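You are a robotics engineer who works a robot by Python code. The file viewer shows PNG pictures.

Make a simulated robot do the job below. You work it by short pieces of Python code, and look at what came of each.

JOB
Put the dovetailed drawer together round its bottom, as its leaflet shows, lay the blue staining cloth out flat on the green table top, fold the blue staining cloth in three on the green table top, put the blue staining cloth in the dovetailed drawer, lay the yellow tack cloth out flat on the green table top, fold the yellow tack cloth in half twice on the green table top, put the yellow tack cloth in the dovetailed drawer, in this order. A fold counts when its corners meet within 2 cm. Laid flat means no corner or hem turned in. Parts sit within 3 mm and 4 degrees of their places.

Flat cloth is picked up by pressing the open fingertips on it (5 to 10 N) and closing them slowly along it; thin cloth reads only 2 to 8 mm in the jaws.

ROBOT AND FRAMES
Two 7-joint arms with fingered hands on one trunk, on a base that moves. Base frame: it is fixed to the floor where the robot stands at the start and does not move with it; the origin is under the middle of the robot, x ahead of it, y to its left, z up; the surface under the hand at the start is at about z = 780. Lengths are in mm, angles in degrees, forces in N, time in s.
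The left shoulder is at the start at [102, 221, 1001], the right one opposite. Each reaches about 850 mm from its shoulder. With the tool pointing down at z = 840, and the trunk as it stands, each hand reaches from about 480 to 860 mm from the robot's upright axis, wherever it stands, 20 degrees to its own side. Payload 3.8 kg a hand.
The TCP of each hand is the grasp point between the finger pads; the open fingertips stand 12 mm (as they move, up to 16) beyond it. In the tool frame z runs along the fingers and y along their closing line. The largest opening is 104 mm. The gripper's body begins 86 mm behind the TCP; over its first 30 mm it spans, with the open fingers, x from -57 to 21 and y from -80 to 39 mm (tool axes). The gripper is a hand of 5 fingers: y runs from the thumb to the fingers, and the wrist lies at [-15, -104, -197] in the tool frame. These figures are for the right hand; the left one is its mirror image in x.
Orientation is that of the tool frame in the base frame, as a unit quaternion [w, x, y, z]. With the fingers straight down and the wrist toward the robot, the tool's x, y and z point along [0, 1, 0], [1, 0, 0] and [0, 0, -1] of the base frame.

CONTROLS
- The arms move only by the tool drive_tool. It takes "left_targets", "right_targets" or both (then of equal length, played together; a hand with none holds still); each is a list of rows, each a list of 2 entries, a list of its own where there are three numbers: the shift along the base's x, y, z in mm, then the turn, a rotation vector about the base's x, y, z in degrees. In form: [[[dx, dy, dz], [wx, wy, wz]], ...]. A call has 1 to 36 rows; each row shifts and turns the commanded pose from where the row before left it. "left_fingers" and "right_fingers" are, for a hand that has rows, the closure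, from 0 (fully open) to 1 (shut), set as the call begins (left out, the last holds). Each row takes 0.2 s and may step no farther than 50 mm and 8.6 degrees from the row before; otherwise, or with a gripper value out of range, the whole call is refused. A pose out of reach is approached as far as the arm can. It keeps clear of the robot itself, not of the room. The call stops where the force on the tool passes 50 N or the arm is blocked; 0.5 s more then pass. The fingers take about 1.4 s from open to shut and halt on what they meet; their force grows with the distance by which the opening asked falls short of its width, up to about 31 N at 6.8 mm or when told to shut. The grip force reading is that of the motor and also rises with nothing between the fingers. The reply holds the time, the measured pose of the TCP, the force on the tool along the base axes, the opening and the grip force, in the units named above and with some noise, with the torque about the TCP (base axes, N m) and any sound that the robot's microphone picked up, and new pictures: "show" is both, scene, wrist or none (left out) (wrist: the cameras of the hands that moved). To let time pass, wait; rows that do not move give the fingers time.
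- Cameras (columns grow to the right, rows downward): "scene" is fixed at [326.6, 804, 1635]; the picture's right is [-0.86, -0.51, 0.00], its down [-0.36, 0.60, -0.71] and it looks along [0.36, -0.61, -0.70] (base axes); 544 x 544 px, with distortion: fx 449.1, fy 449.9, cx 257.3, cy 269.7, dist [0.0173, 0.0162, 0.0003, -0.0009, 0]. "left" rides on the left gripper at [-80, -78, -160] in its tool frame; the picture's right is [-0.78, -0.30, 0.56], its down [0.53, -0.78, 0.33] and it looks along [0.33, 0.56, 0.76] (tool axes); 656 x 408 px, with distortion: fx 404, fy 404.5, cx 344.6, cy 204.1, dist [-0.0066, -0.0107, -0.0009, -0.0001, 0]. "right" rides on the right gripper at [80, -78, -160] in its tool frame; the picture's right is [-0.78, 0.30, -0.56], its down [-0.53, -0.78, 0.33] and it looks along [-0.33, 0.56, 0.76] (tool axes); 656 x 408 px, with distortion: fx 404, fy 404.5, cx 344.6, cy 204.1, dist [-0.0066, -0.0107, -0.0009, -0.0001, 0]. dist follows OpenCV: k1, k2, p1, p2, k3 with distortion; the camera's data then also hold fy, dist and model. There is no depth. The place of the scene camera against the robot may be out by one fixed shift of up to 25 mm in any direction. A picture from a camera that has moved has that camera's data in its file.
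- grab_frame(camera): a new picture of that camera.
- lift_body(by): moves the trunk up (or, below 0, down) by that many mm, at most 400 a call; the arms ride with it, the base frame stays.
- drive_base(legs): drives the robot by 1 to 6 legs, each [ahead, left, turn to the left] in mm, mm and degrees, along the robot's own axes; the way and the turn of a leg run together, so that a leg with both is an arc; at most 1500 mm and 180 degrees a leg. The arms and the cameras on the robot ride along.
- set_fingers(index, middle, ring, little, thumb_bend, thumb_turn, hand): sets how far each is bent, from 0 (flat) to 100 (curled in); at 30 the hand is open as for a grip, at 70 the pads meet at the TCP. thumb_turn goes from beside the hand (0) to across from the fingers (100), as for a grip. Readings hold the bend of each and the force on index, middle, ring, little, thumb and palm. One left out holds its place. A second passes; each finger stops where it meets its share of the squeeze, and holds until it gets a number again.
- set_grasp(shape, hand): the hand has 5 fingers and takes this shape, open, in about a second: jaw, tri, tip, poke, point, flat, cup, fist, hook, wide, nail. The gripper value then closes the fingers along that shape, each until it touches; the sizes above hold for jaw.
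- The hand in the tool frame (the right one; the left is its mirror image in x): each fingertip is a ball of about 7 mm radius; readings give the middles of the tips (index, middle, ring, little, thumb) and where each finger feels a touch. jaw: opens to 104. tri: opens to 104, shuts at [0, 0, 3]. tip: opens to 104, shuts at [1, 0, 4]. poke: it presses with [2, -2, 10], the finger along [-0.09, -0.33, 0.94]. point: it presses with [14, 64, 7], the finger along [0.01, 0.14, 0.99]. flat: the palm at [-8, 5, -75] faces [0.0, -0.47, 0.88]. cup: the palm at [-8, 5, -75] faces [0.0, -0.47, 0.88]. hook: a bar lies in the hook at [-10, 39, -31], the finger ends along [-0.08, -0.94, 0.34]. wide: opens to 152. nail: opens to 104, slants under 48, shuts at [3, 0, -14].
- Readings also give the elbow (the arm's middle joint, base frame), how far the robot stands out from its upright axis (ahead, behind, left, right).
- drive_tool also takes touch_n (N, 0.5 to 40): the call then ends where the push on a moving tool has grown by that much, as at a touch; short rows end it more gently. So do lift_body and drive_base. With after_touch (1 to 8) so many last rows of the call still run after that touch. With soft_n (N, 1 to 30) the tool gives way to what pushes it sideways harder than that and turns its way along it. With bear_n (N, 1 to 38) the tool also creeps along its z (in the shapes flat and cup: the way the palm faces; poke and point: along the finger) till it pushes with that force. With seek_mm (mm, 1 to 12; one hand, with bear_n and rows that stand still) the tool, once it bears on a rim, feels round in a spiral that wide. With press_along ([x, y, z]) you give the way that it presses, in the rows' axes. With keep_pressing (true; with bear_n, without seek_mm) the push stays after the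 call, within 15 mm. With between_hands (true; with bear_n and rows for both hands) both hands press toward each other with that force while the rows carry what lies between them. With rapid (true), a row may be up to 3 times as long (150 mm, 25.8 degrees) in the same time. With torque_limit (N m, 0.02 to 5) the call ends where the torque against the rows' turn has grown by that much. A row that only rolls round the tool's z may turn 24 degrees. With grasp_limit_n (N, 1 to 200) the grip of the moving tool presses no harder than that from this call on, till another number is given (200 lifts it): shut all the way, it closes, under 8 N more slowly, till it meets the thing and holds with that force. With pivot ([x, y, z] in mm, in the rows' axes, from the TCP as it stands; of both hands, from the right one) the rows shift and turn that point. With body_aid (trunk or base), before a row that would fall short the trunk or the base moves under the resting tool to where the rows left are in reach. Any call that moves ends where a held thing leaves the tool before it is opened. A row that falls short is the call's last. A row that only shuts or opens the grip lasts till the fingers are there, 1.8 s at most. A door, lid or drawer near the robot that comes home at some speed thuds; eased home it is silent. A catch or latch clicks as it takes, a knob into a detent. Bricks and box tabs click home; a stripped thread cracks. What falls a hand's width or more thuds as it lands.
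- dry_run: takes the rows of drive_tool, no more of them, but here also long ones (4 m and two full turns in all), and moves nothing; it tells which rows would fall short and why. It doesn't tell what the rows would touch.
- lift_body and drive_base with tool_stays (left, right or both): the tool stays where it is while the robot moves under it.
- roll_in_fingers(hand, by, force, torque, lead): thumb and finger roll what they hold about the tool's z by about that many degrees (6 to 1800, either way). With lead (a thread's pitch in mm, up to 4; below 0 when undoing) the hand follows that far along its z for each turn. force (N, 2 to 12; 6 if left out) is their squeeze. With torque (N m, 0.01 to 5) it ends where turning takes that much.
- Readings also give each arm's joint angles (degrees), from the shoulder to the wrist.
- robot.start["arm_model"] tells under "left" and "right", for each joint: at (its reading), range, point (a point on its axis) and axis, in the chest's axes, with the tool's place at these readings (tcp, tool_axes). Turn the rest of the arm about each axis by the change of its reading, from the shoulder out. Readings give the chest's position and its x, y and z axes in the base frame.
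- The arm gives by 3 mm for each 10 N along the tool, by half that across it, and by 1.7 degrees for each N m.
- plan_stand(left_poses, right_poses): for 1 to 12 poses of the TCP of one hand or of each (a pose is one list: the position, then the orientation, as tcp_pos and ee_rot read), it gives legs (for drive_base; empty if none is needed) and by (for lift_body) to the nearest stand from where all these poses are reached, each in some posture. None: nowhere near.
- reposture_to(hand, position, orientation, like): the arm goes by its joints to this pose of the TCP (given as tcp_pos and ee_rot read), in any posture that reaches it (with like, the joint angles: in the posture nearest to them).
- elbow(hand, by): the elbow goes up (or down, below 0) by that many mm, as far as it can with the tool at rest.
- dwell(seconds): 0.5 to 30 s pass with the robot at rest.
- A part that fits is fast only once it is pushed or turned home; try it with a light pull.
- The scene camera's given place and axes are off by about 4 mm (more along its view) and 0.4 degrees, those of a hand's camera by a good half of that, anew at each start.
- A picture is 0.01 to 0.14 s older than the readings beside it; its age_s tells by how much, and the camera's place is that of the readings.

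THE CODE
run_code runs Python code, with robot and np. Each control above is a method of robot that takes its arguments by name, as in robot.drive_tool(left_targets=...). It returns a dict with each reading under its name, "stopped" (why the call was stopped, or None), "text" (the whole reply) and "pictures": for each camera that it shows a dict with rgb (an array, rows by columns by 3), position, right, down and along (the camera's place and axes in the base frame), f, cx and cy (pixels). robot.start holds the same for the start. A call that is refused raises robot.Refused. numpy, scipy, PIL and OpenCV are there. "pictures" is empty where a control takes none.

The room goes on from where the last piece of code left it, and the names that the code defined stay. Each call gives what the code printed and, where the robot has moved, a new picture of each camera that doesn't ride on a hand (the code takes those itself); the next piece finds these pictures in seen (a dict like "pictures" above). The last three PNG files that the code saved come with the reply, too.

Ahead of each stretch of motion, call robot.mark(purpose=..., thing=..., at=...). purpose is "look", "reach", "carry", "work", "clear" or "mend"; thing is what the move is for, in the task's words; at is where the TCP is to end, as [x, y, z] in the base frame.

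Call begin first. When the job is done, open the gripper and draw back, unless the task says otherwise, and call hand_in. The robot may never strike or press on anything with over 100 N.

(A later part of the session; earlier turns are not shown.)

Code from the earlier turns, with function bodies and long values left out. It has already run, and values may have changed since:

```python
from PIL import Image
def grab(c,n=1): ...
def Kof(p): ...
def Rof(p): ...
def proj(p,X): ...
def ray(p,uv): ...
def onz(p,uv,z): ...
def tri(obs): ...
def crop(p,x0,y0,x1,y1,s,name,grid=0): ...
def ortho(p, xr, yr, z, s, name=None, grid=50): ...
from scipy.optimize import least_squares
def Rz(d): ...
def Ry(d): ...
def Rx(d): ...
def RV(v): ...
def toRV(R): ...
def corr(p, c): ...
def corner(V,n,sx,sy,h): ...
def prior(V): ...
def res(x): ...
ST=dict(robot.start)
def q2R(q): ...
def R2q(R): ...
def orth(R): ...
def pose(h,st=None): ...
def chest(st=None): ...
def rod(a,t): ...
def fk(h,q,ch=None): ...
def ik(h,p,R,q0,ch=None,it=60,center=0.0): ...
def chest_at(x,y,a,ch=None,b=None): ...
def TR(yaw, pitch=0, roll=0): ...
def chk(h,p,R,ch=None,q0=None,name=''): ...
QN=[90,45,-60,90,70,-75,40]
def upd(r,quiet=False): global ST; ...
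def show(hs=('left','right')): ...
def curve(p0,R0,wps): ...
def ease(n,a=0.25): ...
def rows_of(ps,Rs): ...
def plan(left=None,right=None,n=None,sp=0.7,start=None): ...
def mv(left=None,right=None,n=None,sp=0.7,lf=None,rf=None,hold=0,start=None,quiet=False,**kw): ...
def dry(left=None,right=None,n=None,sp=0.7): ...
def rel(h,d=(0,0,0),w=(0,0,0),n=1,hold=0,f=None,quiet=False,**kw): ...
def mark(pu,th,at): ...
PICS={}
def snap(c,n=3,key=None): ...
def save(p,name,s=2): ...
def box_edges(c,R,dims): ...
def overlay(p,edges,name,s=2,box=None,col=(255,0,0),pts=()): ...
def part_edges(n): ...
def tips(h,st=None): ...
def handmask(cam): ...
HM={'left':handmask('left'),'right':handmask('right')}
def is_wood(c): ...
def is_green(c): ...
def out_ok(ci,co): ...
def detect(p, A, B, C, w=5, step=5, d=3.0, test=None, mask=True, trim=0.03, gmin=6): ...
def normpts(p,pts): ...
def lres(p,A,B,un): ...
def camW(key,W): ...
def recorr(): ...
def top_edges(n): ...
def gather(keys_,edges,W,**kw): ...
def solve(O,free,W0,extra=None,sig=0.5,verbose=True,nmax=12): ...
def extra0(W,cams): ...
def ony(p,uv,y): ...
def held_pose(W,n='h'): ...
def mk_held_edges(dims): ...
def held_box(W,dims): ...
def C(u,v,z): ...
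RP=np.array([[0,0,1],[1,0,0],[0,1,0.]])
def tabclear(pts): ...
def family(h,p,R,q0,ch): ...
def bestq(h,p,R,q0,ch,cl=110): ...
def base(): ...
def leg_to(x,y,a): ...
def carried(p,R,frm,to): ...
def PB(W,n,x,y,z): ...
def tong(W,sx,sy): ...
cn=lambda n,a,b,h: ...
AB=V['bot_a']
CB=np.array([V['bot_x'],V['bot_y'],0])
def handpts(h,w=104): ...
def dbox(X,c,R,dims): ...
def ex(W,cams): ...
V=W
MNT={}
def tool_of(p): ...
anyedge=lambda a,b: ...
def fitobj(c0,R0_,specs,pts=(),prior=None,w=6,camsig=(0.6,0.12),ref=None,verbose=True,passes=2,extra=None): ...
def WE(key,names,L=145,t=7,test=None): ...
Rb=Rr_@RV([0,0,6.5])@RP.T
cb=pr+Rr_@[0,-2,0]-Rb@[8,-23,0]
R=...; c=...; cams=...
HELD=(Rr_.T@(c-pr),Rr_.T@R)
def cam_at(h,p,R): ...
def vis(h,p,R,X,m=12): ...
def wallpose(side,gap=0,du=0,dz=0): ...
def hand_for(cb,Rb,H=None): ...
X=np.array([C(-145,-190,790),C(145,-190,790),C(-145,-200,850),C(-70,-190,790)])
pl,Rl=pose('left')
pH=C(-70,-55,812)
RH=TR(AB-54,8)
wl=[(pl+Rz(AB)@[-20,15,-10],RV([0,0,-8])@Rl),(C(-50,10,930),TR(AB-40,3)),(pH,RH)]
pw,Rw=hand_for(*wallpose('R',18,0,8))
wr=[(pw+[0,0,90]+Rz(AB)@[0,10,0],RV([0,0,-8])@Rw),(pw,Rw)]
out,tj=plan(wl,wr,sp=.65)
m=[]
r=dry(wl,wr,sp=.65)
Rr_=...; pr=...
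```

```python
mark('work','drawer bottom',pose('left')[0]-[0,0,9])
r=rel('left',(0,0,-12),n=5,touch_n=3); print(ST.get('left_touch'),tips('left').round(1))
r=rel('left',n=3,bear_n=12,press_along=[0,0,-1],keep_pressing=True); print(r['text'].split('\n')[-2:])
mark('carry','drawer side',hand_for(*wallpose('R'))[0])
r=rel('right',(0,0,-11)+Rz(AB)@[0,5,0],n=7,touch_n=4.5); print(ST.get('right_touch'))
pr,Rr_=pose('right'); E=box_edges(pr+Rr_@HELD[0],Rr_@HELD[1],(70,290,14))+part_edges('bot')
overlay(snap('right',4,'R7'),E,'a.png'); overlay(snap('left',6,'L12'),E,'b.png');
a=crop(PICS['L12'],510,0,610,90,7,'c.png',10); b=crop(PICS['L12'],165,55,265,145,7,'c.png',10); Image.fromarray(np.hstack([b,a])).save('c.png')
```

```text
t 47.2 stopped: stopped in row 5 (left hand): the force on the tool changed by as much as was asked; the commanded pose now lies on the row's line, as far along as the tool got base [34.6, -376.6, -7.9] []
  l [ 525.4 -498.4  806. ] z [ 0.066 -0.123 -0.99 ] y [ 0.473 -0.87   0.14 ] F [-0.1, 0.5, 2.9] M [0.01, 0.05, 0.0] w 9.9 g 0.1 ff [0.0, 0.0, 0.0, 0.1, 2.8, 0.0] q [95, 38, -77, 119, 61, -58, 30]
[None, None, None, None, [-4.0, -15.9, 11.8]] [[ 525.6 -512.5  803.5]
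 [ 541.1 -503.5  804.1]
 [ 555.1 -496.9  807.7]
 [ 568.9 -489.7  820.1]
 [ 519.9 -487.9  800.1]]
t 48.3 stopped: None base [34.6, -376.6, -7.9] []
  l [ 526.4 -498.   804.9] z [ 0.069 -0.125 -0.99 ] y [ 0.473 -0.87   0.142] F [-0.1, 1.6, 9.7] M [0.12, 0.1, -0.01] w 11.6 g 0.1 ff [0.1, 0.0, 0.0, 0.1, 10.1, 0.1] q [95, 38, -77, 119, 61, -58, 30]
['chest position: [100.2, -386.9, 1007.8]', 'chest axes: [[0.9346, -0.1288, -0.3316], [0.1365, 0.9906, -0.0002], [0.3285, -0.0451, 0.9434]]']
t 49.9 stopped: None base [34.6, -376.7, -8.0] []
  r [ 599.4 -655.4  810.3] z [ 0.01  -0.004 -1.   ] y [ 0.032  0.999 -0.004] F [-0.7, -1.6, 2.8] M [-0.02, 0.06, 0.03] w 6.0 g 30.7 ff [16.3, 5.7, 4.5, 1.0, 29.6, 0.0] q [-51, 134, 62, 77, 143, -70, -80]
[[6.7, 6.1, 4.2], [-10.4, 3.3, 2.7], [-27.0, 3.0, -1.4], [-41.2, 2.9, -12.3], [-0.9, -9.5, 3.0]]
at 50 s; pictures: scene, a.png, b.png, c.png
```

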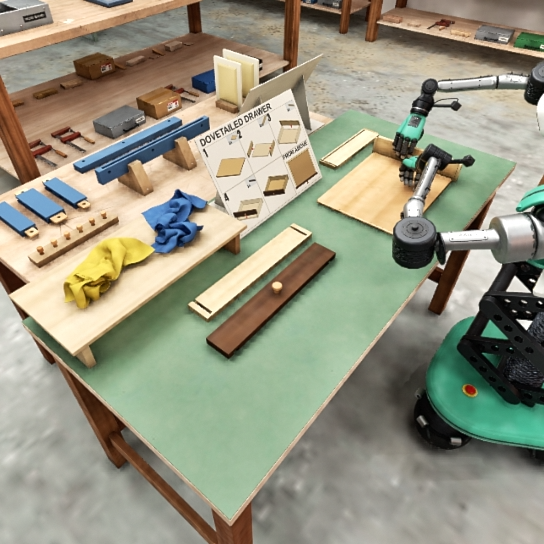

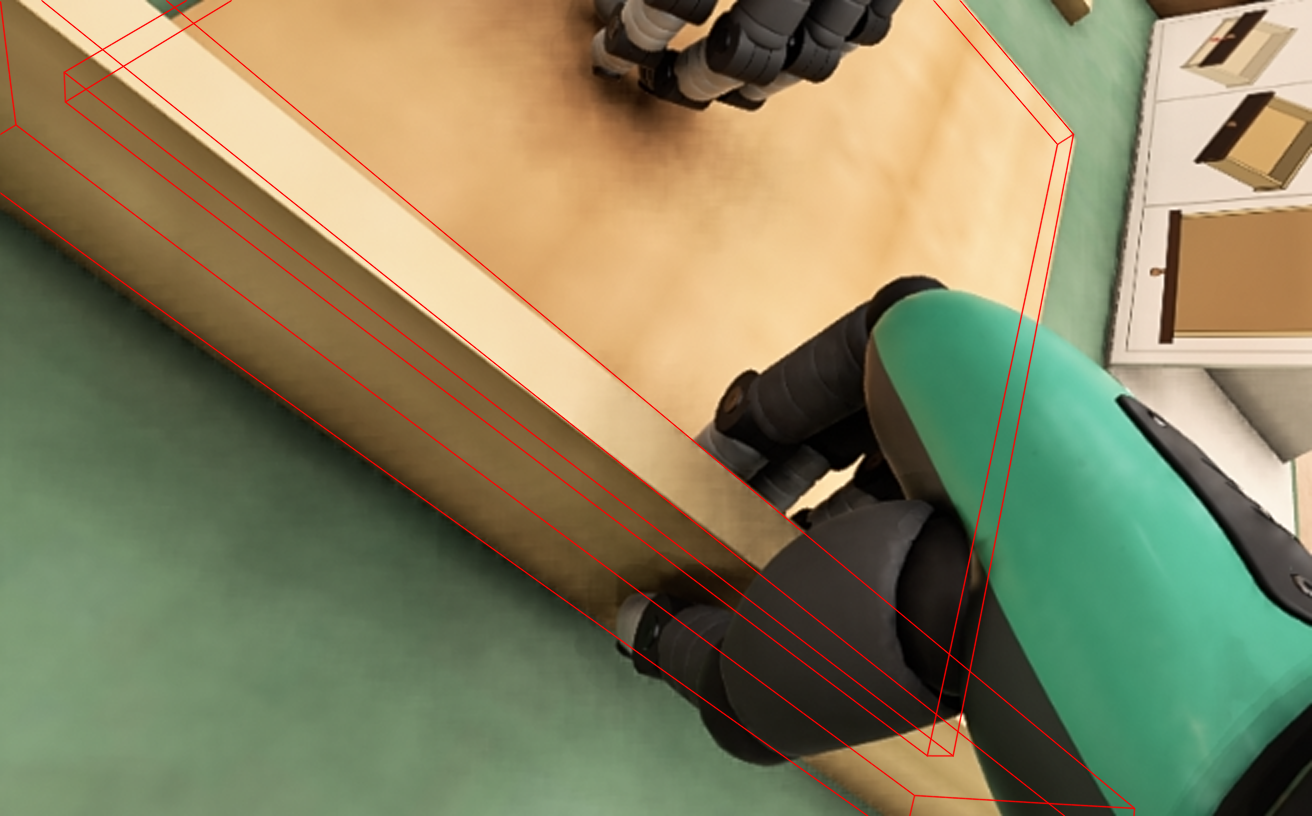

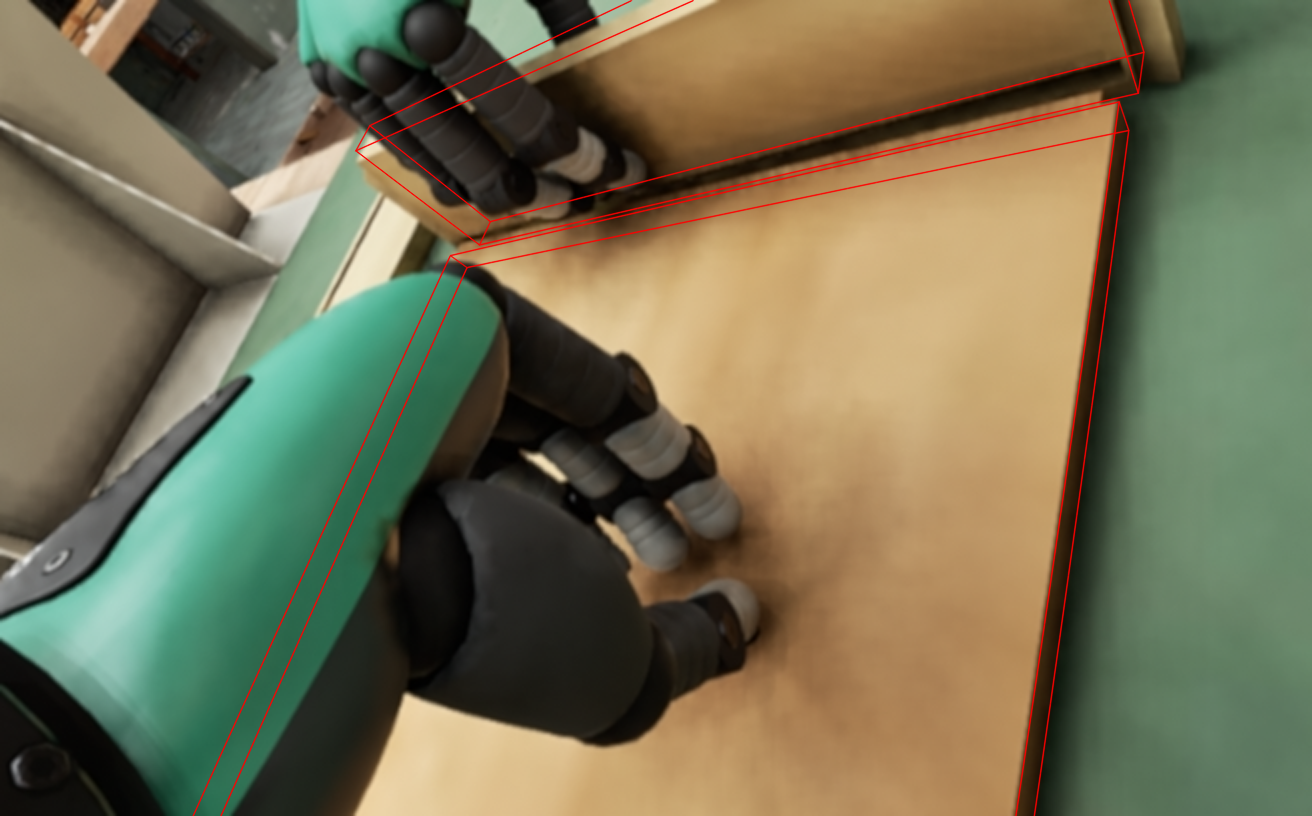

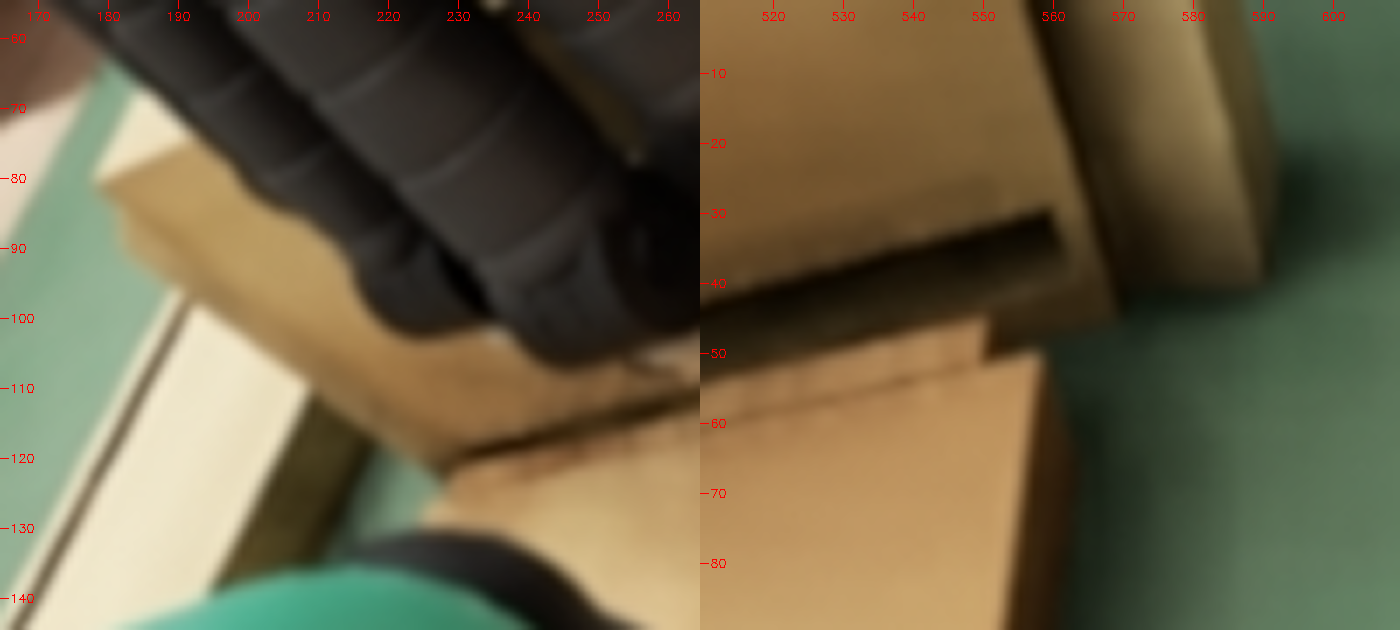

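```python
def toC(X): return (np.atleast_2d(X)-CB)@Rz(AB)
L12=PICS['L12']
for nm,uv,z in [('tongue near',(551,44.5),791.7),('bot corner',(558.5,50),792),('tongue root',(550.3,51.7),792),('groove up near',(559.5,29.5),792.3),('groove lo near',(562,38),785.4),('side foot near',(569.5,45),780),('groove up L',(510,43.5),792.3),('groove far',(229,119.3),792.3),('groove mid',(262,110),792.3),('tongue far',(230,121.5),791.7),('tongue mid',(262,114.5),791.7),('top far',(177.8,80.5),850)]:
    print(nm,toC(onz(L12,[uv],z))[0].round(1))
V.update(zt=780.,tbo=12.)
cb,Rb=wallpose('R',13)
dk=lambda a,b: a.sum()>b.sum()+25
c,R,cams=fitobj(cb,Rb,WE('R7','ti:e to:e bo')+WE('L12','g2',test=dk),[('L12',(22.7,143,7),(559.5,29.5)),('L12',(35,145,7),(569.5,45),1),('L12',(-35,-145,7),(177.8,80.5),1)],w=12,ref='L12',passes=3,extra=lambda c,R,cams:[((c+R@[35,y,0])[2]-780)/1 for y in(-145,145)])
print(toC(c),toRV(R@Rb.T)@Rz(AB))
overlay(cams['R7'],box_edges(c,R,(70,290,14)),'a.png'); overlay(cams['L12'],box_edges(c,R,(70,290,14))+part_edges('bot'),'b.png');
```

```text
tongue near [-141.2 -189.2  791.7]
bot corner [-145.1 -184.1  792. ]
tongue root [-141.4 -184.3  792. ]
groove up near [-144.3 -197.2  792.3]
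groove lo near [-143.9 -198.4  785.4]
side foot near [-146.3 -198.   780. ]
groove up L [-120.5 -196.3  792.3]
groove far [ 140.6 -192.4  792.3]
groove mid [  90.4 -193.6  792.3]
tongue far [ 138.  -189.9  791.7]
tongue mid [  88.4 -188.9  791.7]
top far [ 136.2 -190.8  850. ]
shift [ 1.25  1.03  1.66 -0.88 -1.29  0.13] sd [0.37 0.26 0.4  0.11 0.18 0.1 ] cams [ 0.26  0.22 -1.1  -0.04 -0.03  0.  ]
[('R7', 52, -0.4), ('R7', 77, 0.3), ('R7', 62, 0.4), ('L12', 55, -0.1)] [[0.0, -0.4], [-0.0, 1.0], [-1.1, -1.1]]
[[  -1.03154434 -203.33794679  814.05374352]] [1.28890834 0.12853538 0.8823925 ]
at 50 s; pictures: a.png, b.png
```

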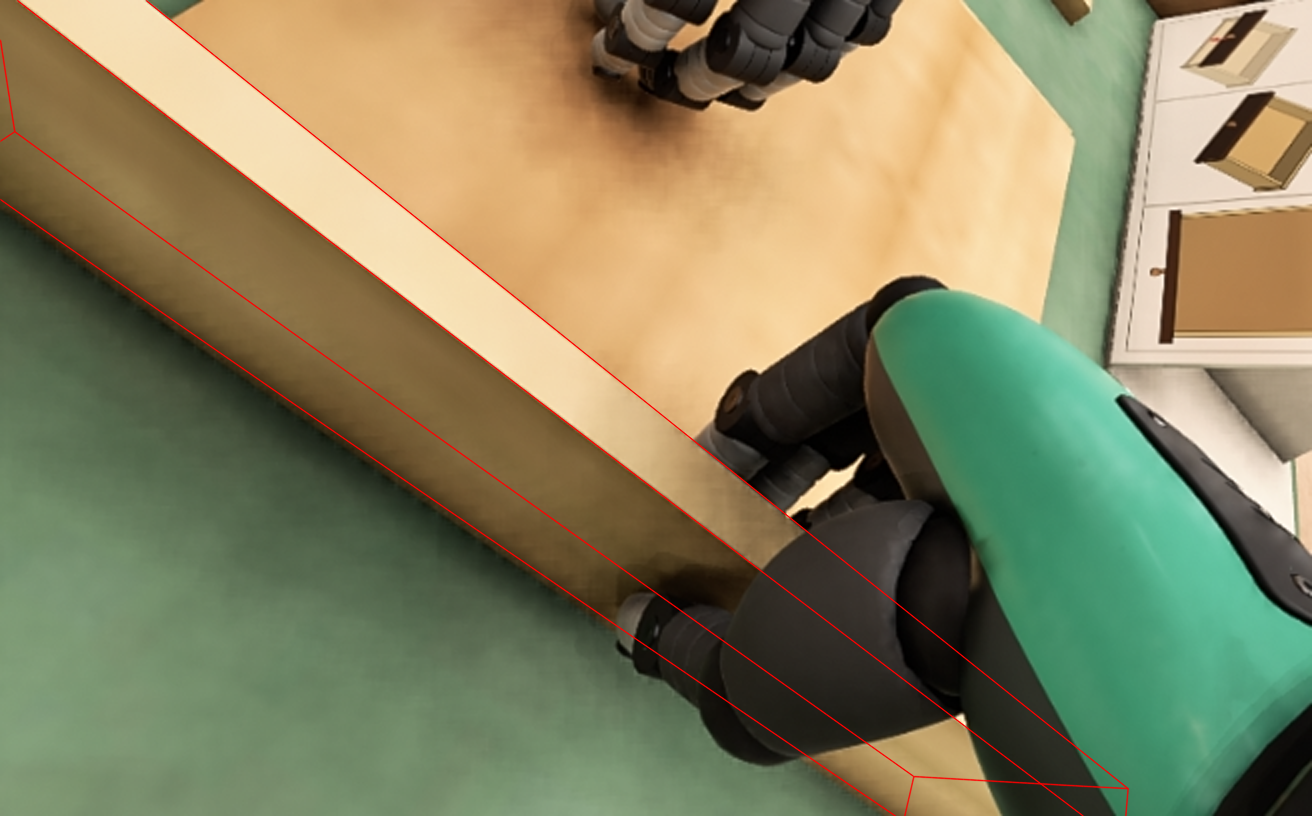

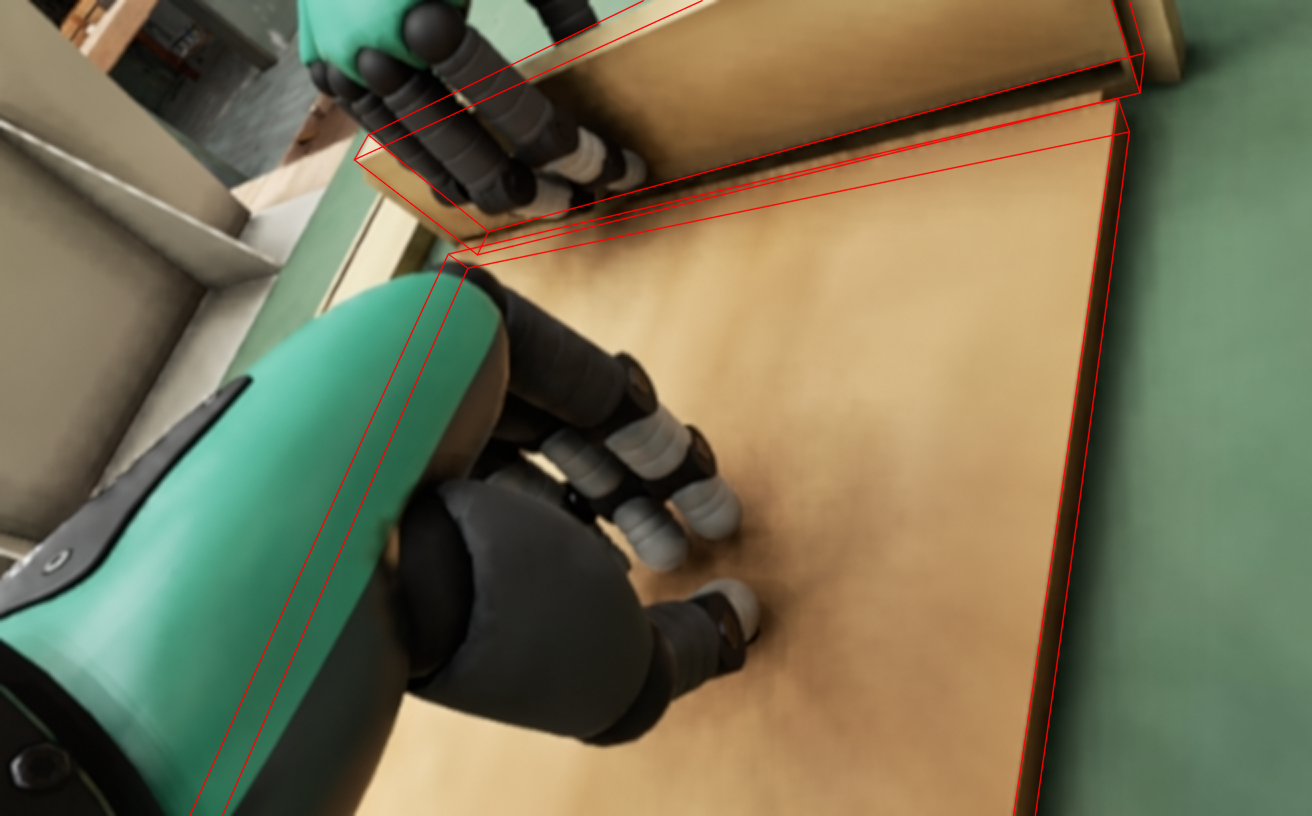

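```python
def cv(u,v,z=0): return (Rz(AB)@np.array([u,v,z],float)).tolist()
mark('work','drawer side',pose('right')[0]+cv(1,12))
rows=[[cv(.6,1.5),[0,0,-.45]]]*2+[[cv(0,1.5),[0,0,0]]]*9
r=upd(robot.drive_tool(right_targets=rows,touch_n=9)); print(ST.get('right_touch'),toC(pose('right')[0]))
def joint_view(key,boxes,name='c.png',s=7):
    Image.fromarray(np.hstack([crop(PICS[key],*b,s,name,10) for b in boxes])).save(name)
save(snap('left',6,'L13'),'b.png'); joint_view('L13',[(165,55,265,145),(510,0,610,90)])
```

```text
t 52.6 stopped: stopped in row 11 (right hand): the force on the tool changed by as much as was asked; the commanded pose now lies on the row's line, as far along as the tool got base [34.6, -376.6, -7.9] []
  l [ 526.7 -497.7  806.2] z [ 0.07  -0.128 -0.989] y [ 0.473 -0.869  0.146] F [1.0, 0.3, 11.9] M [0.11, 0.13, -0.03] w 12.0 g 0.1 ff [0.0, 0.0, 0.0, 0.0, 11.0, 0.0] q [95, 38, -77, 119, 61, -58, 30]
  r [ 602.7 -642.7  809.7] z [ 0.014 -0.014 -1.   ] y [ 0.044  0.999 -0.014] F [-0.5, -3.9, 2.3] M [-0.03, -0.01, -0.02] w 5.5 g 31.2 ff [16.7, 5.0, 4.1, 1.2, 30.6, 0.0] q [-51, 135, 62, 78, 143, -68, -78]
[[6.6, 5.1, 3.7], [-10.4, 3.2, 2.8], [-27.5, 2.0, -0.9], [-42.6, 1.3, -11.9], [-1.3, -9.5, 3.5]] [[  24.39227938 -188.25249983  809.7       ]]
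at 53 s; pictures: scene, b.png, c.png
```

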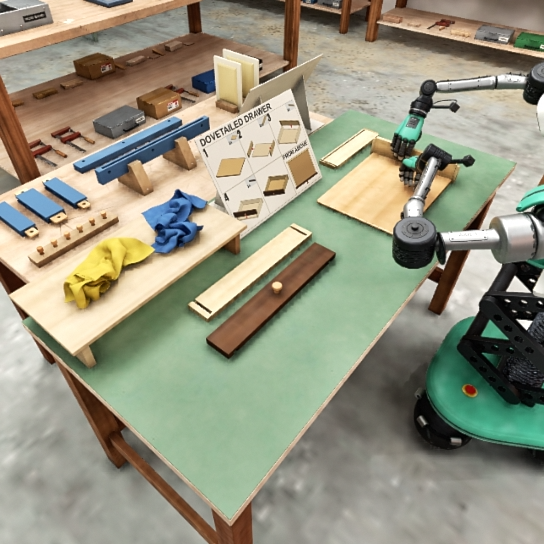

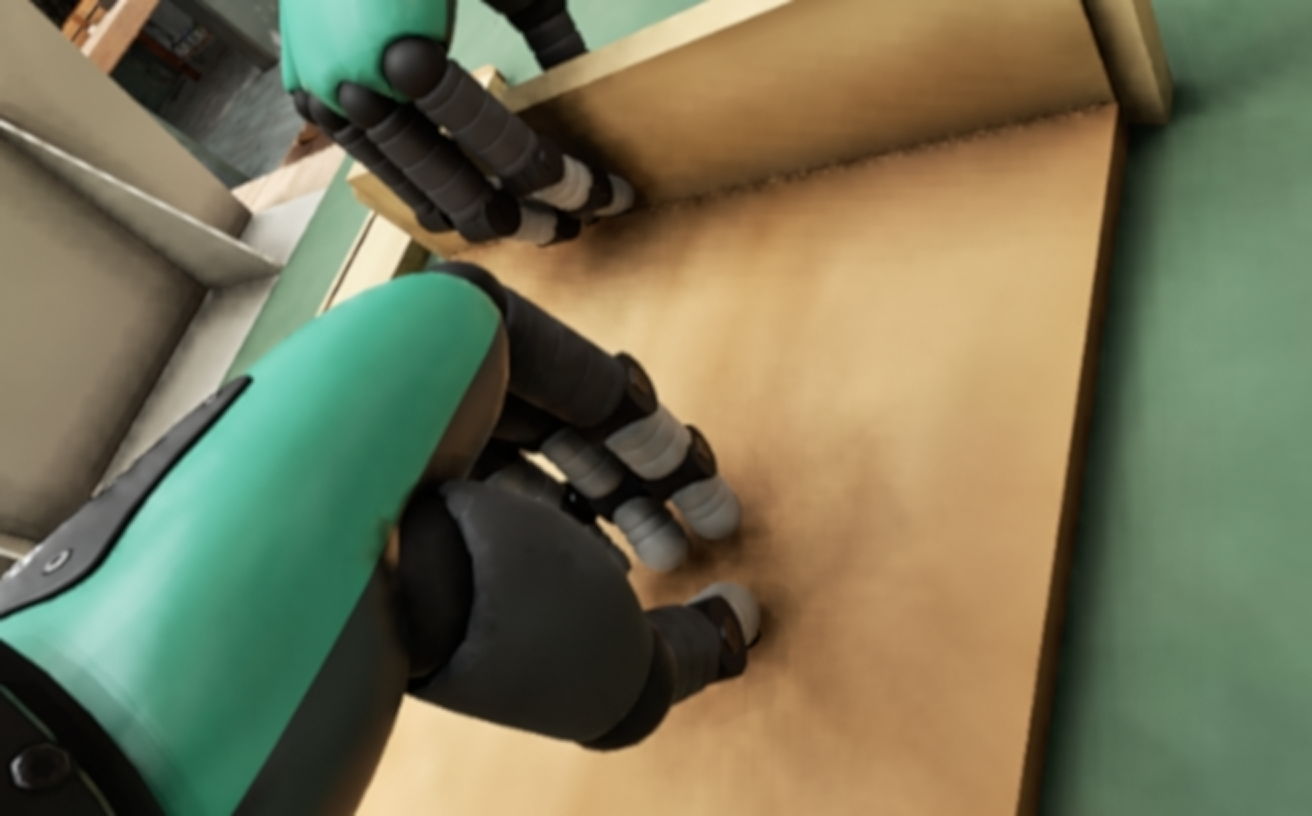

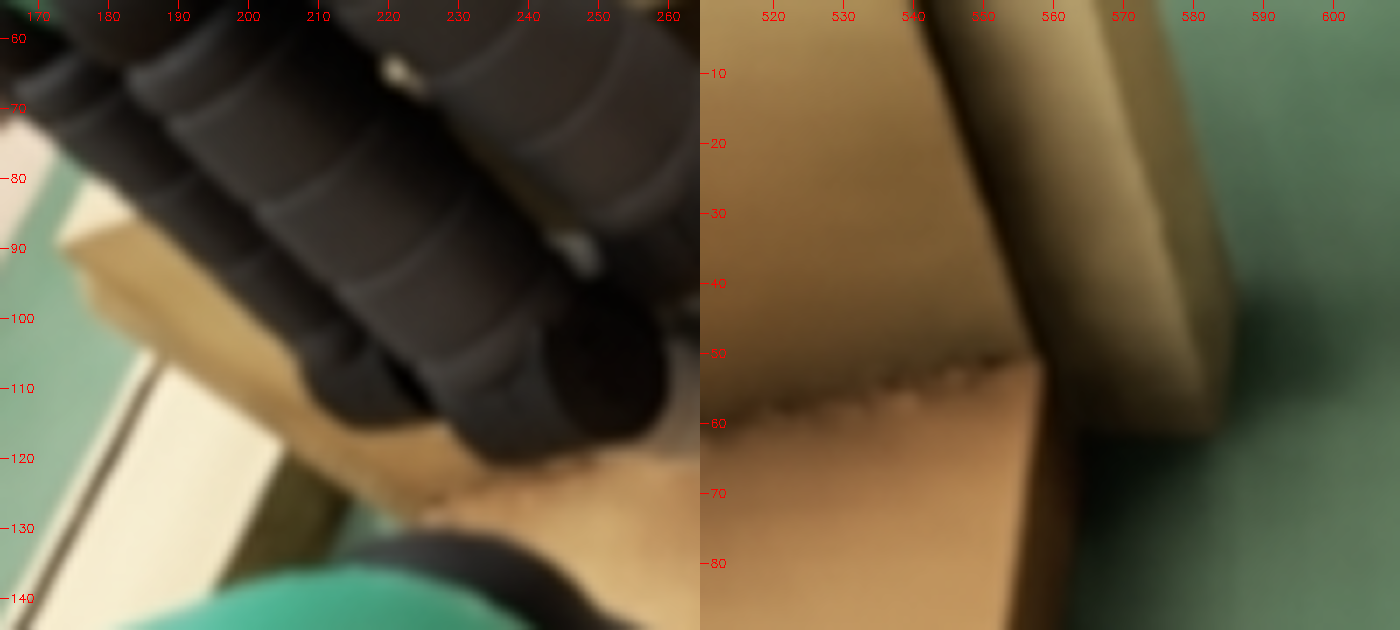

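```python
r=rel('right',n=6,bear_n=14,press_along=cv(0,1)); print(toC(pose('right')[0]),r['text'].split('\n')[-1]); show(['left'])
joint_view(snap('left',4,'L14') and 'L14',[(165,55,265,145),(510,0,610,90)],'a.png')
F=-np.dot(ST['right_force'],cv(0,1))
r=rel('right',cv(0,-(F*0.2+2.0)),n=4,hold=2); print(toC(pose('right')[0]),ST.get('right_touch'))
joint_view(snap('left',4,'L15') and 'L15',[(165,55,265,145),(510,0,610,90)],'b.png')
```

```text
t 54.3 stopped: None base [34.6, -376.6, -8.0] []
  r [ 603.3 -641.1  810.1] z [ 0.014 -0.018 -1.   ] y [ 0.048  0.999 -0.018] F [-2.0, -11.7, 5.8] M [-0.25, 0.03, -0.03] w 5.4 g 30.9 ff [14.5, 4.0, 3.2, 1.8, 35.1, 0.1] q [-51, 135, 62, 78, 142, -68, -78]
[[  24.76809228 -186.58553713  810.1       ]] chest axes: [[0.9349, -0.1286, -0.3308], [0.1366, 0.9906, 0.0009], [0.3276, -0.0461, 0.9437]]
t 54.3 stopped: None base [34.6, -376.6, -8.0] []
  l [ 527.3 -498.1  806.7] z [ 0.071 -0.126 -0.989] y [ 0.473 -0.869  0.145] F [0.2, 1.5, 12.7] M [0.17, 0.12, -0.02] w 9.8 g 0.2 ff [0.0, 0.0, 0.0, 0.1, 12.3, 0.1] q [95, 38, -77, 119, 61, -58, 30]
t 55.7 stopped: None base [34.6, -376.6, -7.9] []
  r [ 603.2 -641.8  809.8] z [ 0.016 -0.006 -1.   ] y [ 0.05   0.999 -0.006] F [1.3, -4.6, 3.4] M [-0.08, 0.0, 0.03] w 5.5 g 31.5 ff [16.2, 4.9, 3.5, 1.5, 31.3, 0.0] q [-51, 134, 62, 78, 143, -68, -78]
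[[  24.76465087 -187.29263553  809.8       ]] [[5.7, 5.0, 4.2], [-9.5, 4.3, 3.1], [-27.1, 1.6, -1.3], [-42.5, 0.4, -12.7], [-1.3, -10.0, 3.3]]
at 56 s; pictures: scene, a.png, b.png
```

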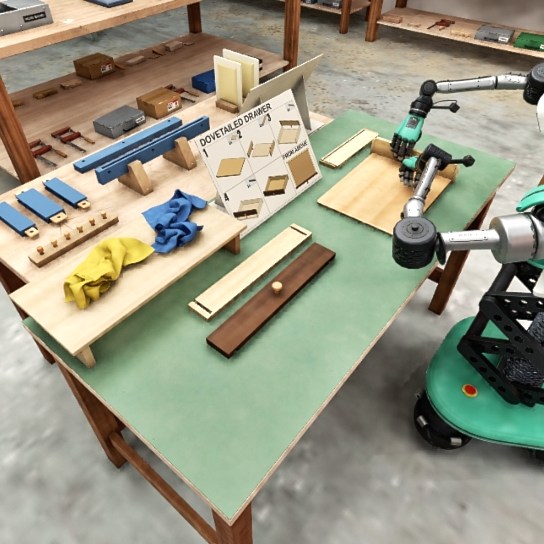

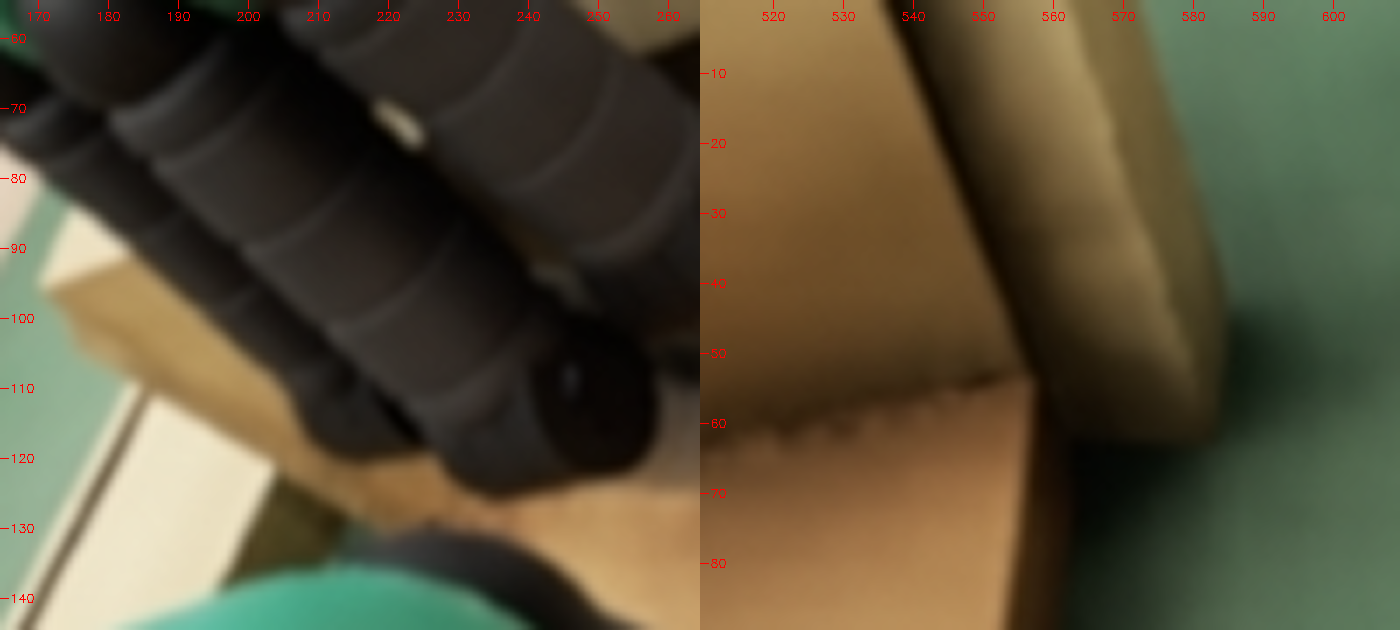

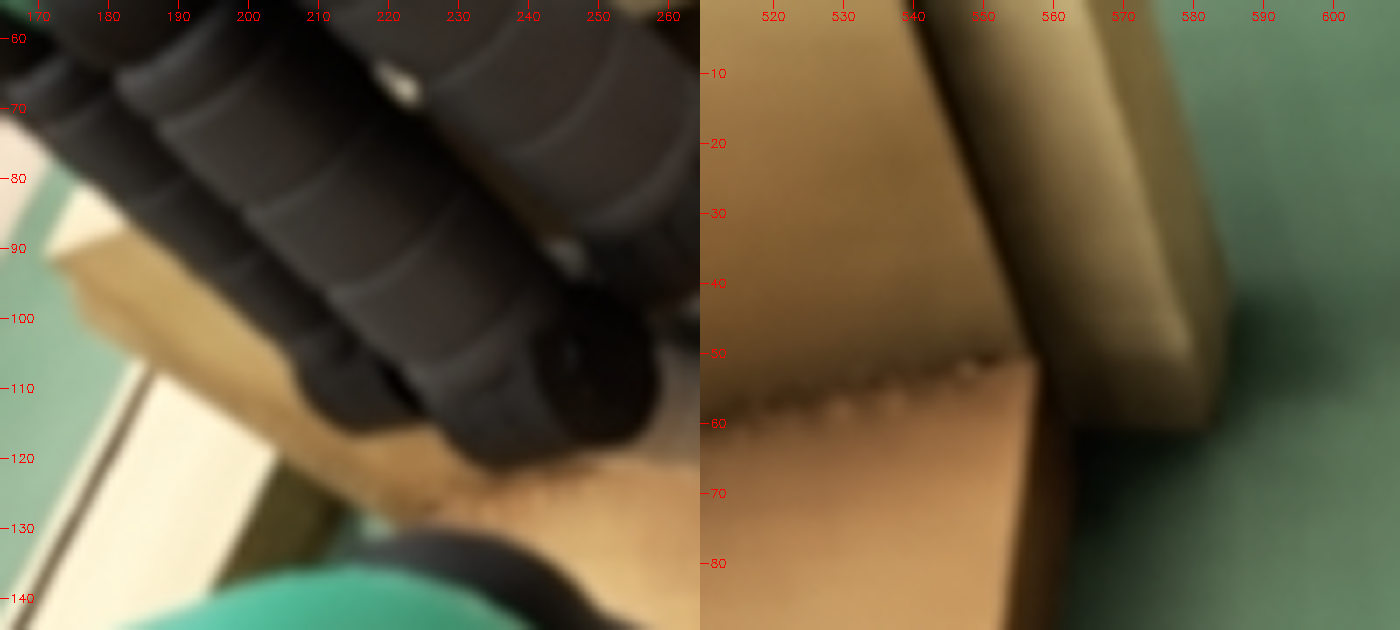

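```python
r=rel('right',cv(0,-3.5,0.5),n=4,hold=2); print(toC(pose('right')[0]),ST.get('right_touch')); show(['left'])
joint_view(snap('left',4,'L16') and 'L16',[(165,55,265,145),(510,0,610,90)],'b.png')
```

```text
t 57.0 stopped: None base [34.6, -376.6, -7.9] []
  r [ 602.2 -643.3  809.4] z [ 0.014 -0.    -1.   ] y [0.046 0.999 0.   ] F [1.2, 1.0, 1.5] M [0.0, -0.03, 0.05] w 5.4 g 31.3 ff [18.2, 5.5, 4.0, 1.5, 28.0, 0.0] q [-51, 134, 62, 78, 143, -68, -79]
[[  23.97892738 -188.91517632  809.4       ]] [[5.3, 5.0, 4.4], [-10.5, 4.0, 3.1], [-27.2, 2.1, -0.8], [-43.1, 0.7, -12.7], [-1.1, -7.8, 2.6]]
t 57.0 stopped: None base [34.6, -376.6, -7.9] []
  l [ 527.  -496.8  806. ] z [ 0.071 -0.124 -0.99 ] y [ 0.475 -0.868  0.143] F [2.0, 2.8, 9.9] M [0.16, 0.1, -0.06] w 11.0 g 0.0 ff [0.1, 0.0, 0.0, 0.1, 10.3, 0.0] q [95, 38, -77, 119, 61, -58, 30]
at 57 s; pictures: scene, b.png
```

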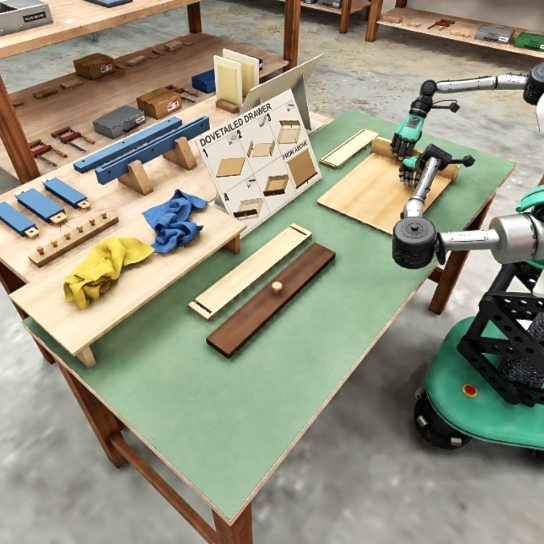

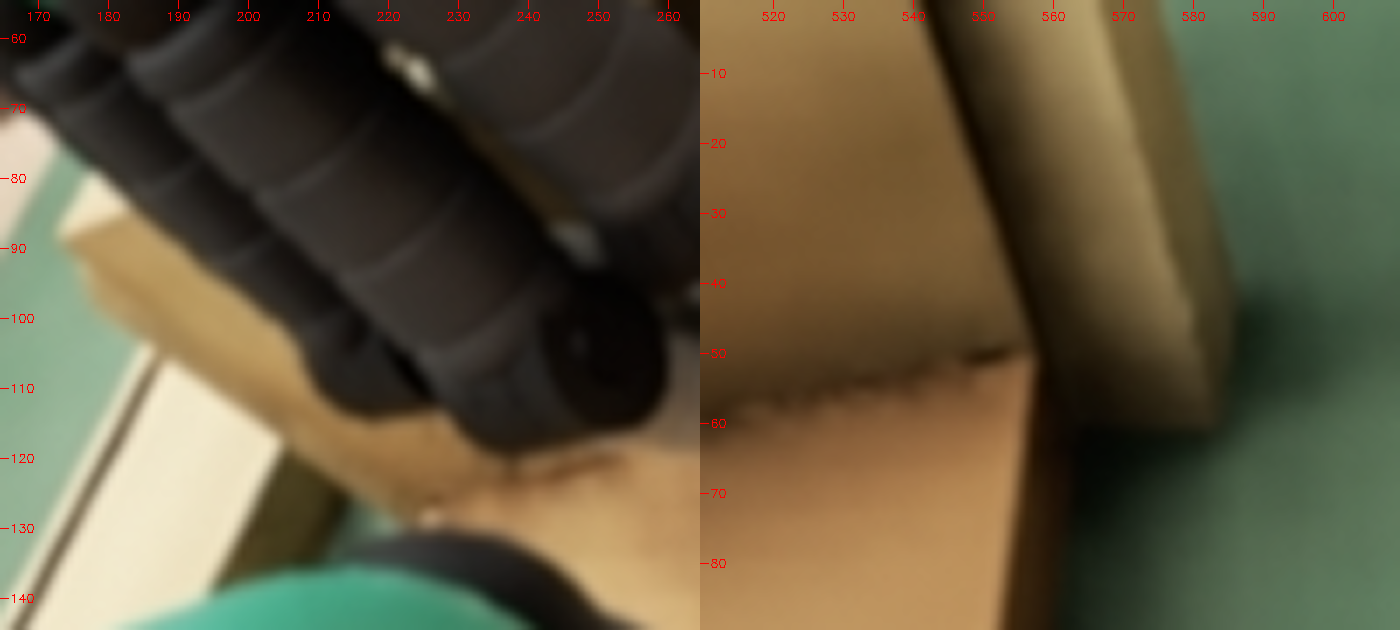

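```python
r=rel('right',cv(0,-2.5,0),n=3,hold=2); print(toC(pose('right')[0]),ST.get('right_touch')); show(['left'])
joint_view(snap('left',4,'L17') and 'L17',[(165,55,265,145),(510,0,610,90)],'b.png')
```

```text
t 58.3 stopped: None base [34.6, -376.6, -7.9] []
  r [ 601.  -646.4  809.6] z [ 0.014 -0.    -1.   ] y [0.046 0.999 0.   ] F [-0.2, 0.8, 2.1] M [-0.02, 0.02, 0.05] w 5.4 g 30.9 ff [18.4, 5.6, 3.2, 1.4, 27.5, 0.0] q [-51, 134, 62, 78, 143, -68, -79]
[[  23.21364141 -192.15003912  809.6       ]] [[6.6, 6.0, 4.6], [-10.9, 4.2, 3.0], [-27.1, 3.2, -0.8], [-42.3, 0.7, -13.0], [-1.4, -8.5, 2.8]]
t 58.3 stopped: None base [34.6, -376.6, -7.9] []
  l [ 527.1 -497.1  806. ] z [ 0.071 -0.124 -0.99 ] y [ 0.475 -0.868  0.143] F [1.1, 4.3, 12.5] M [0.16, 0.12, -0.01] w 11.1 g 0.1 ff [0.0, 0.0, 0.0, 0.0, 12.3, 0.0] q [95, 38, -77, 119, 61, -58, 30]
at 58 s; pictures: scene, b.png
```

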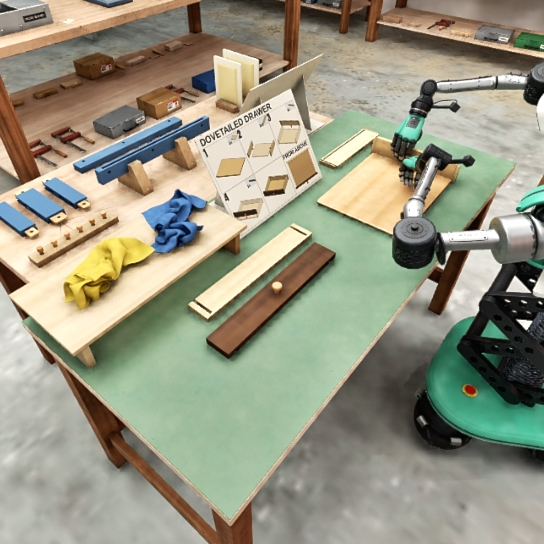

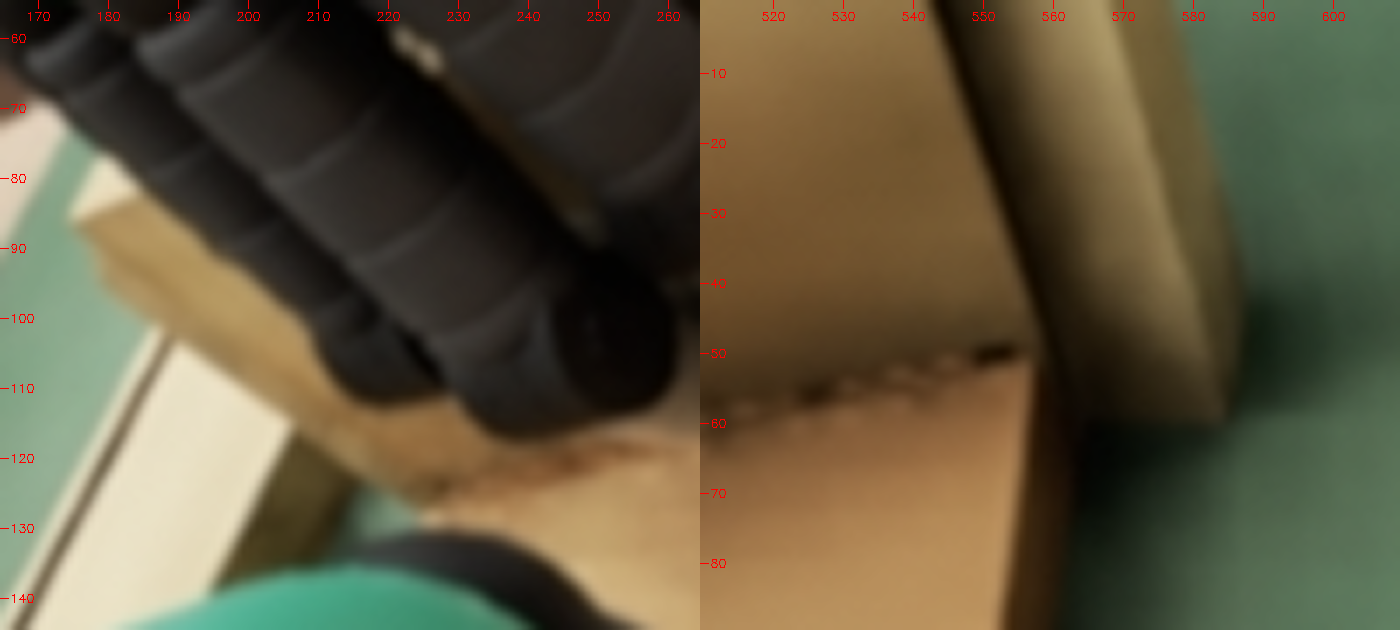

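```python
r=rel('right',cv(0.5,6.0,0),n=5,hold=2); print(toC(pose('right')[0]))
F=-np.dot(ST['right_force'],cv(0,1)); print(F)
joint_view(snap('left',4,'L18') and 'L18',[(165,55,265,145),(510,0,610,90)],'a.png')
if F>3:
    mark('clear','drawer side',pose('right')[0]+[0,0,75])
    r=rel('right',cv(0,-F*0.45,0.5),n=2)
    r=rel('right',n=1,f=0.55)
    joint_view(snap('left',4,'L19') and 'L19',[(165,55,265,145),(510,0,610,90)],'b.png'); save(snap('right',4,'R8'),'c.png')
```

```text
t 60.0 stopped: None base [34.6, -376.7, -8.0] []
  r [ 602.7 -643.2  809.3] z [ 0.016 -0.004 -1.   ] y [ 0.046  0.999 -0.004] F [-2.2, -5.4, 3.8] M [-0.06, -0.01, 0.04] w 5.4 g 30.8 ff [15.8, 4.7, 2.5, 1.7, 30.1, 0.1] q [-51, 135, 62, 78, 143, -68, -78]
[[  24.46058024 -188.74781286  809.3       ]]
5.6499044320521925
t 60.7 stopped: None base [34.6, -376.5, -7.9] []
  r [ 602.6 -643.3  810.1] z [ 0.016 -0.004 -1.   ] y [ 0.046  0.999 -0.004] F [-1.5, -1.5, 1.4] M [0.02, 0.0, 0.02] w 5.4 g 30.8 ff [17.5, 5.5, 2.8, 1.5, 28.1, 0.0] q [-51, 134, 62, 78, 143, -68, -78]
t 63.1 stopped: None base [34.6, -376.6, -7.9] []
  r [ 602.9 -643.2  809.4] z [ 0.016 -0.004 -1.   ] y [ 0.046  0.999 -0.004] F [0.4, 1.2, 0.4] M [-0.01, 0.01, 0.02] w 45.7 g 0.0 ff [0.0, 0.0, 0.0, 0.0, 0.0, 0.0] q [-51, 135, 62, 78, 143, -68, -79]
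at 63 s; pictures: scene, a.png, b.png, c.png
```

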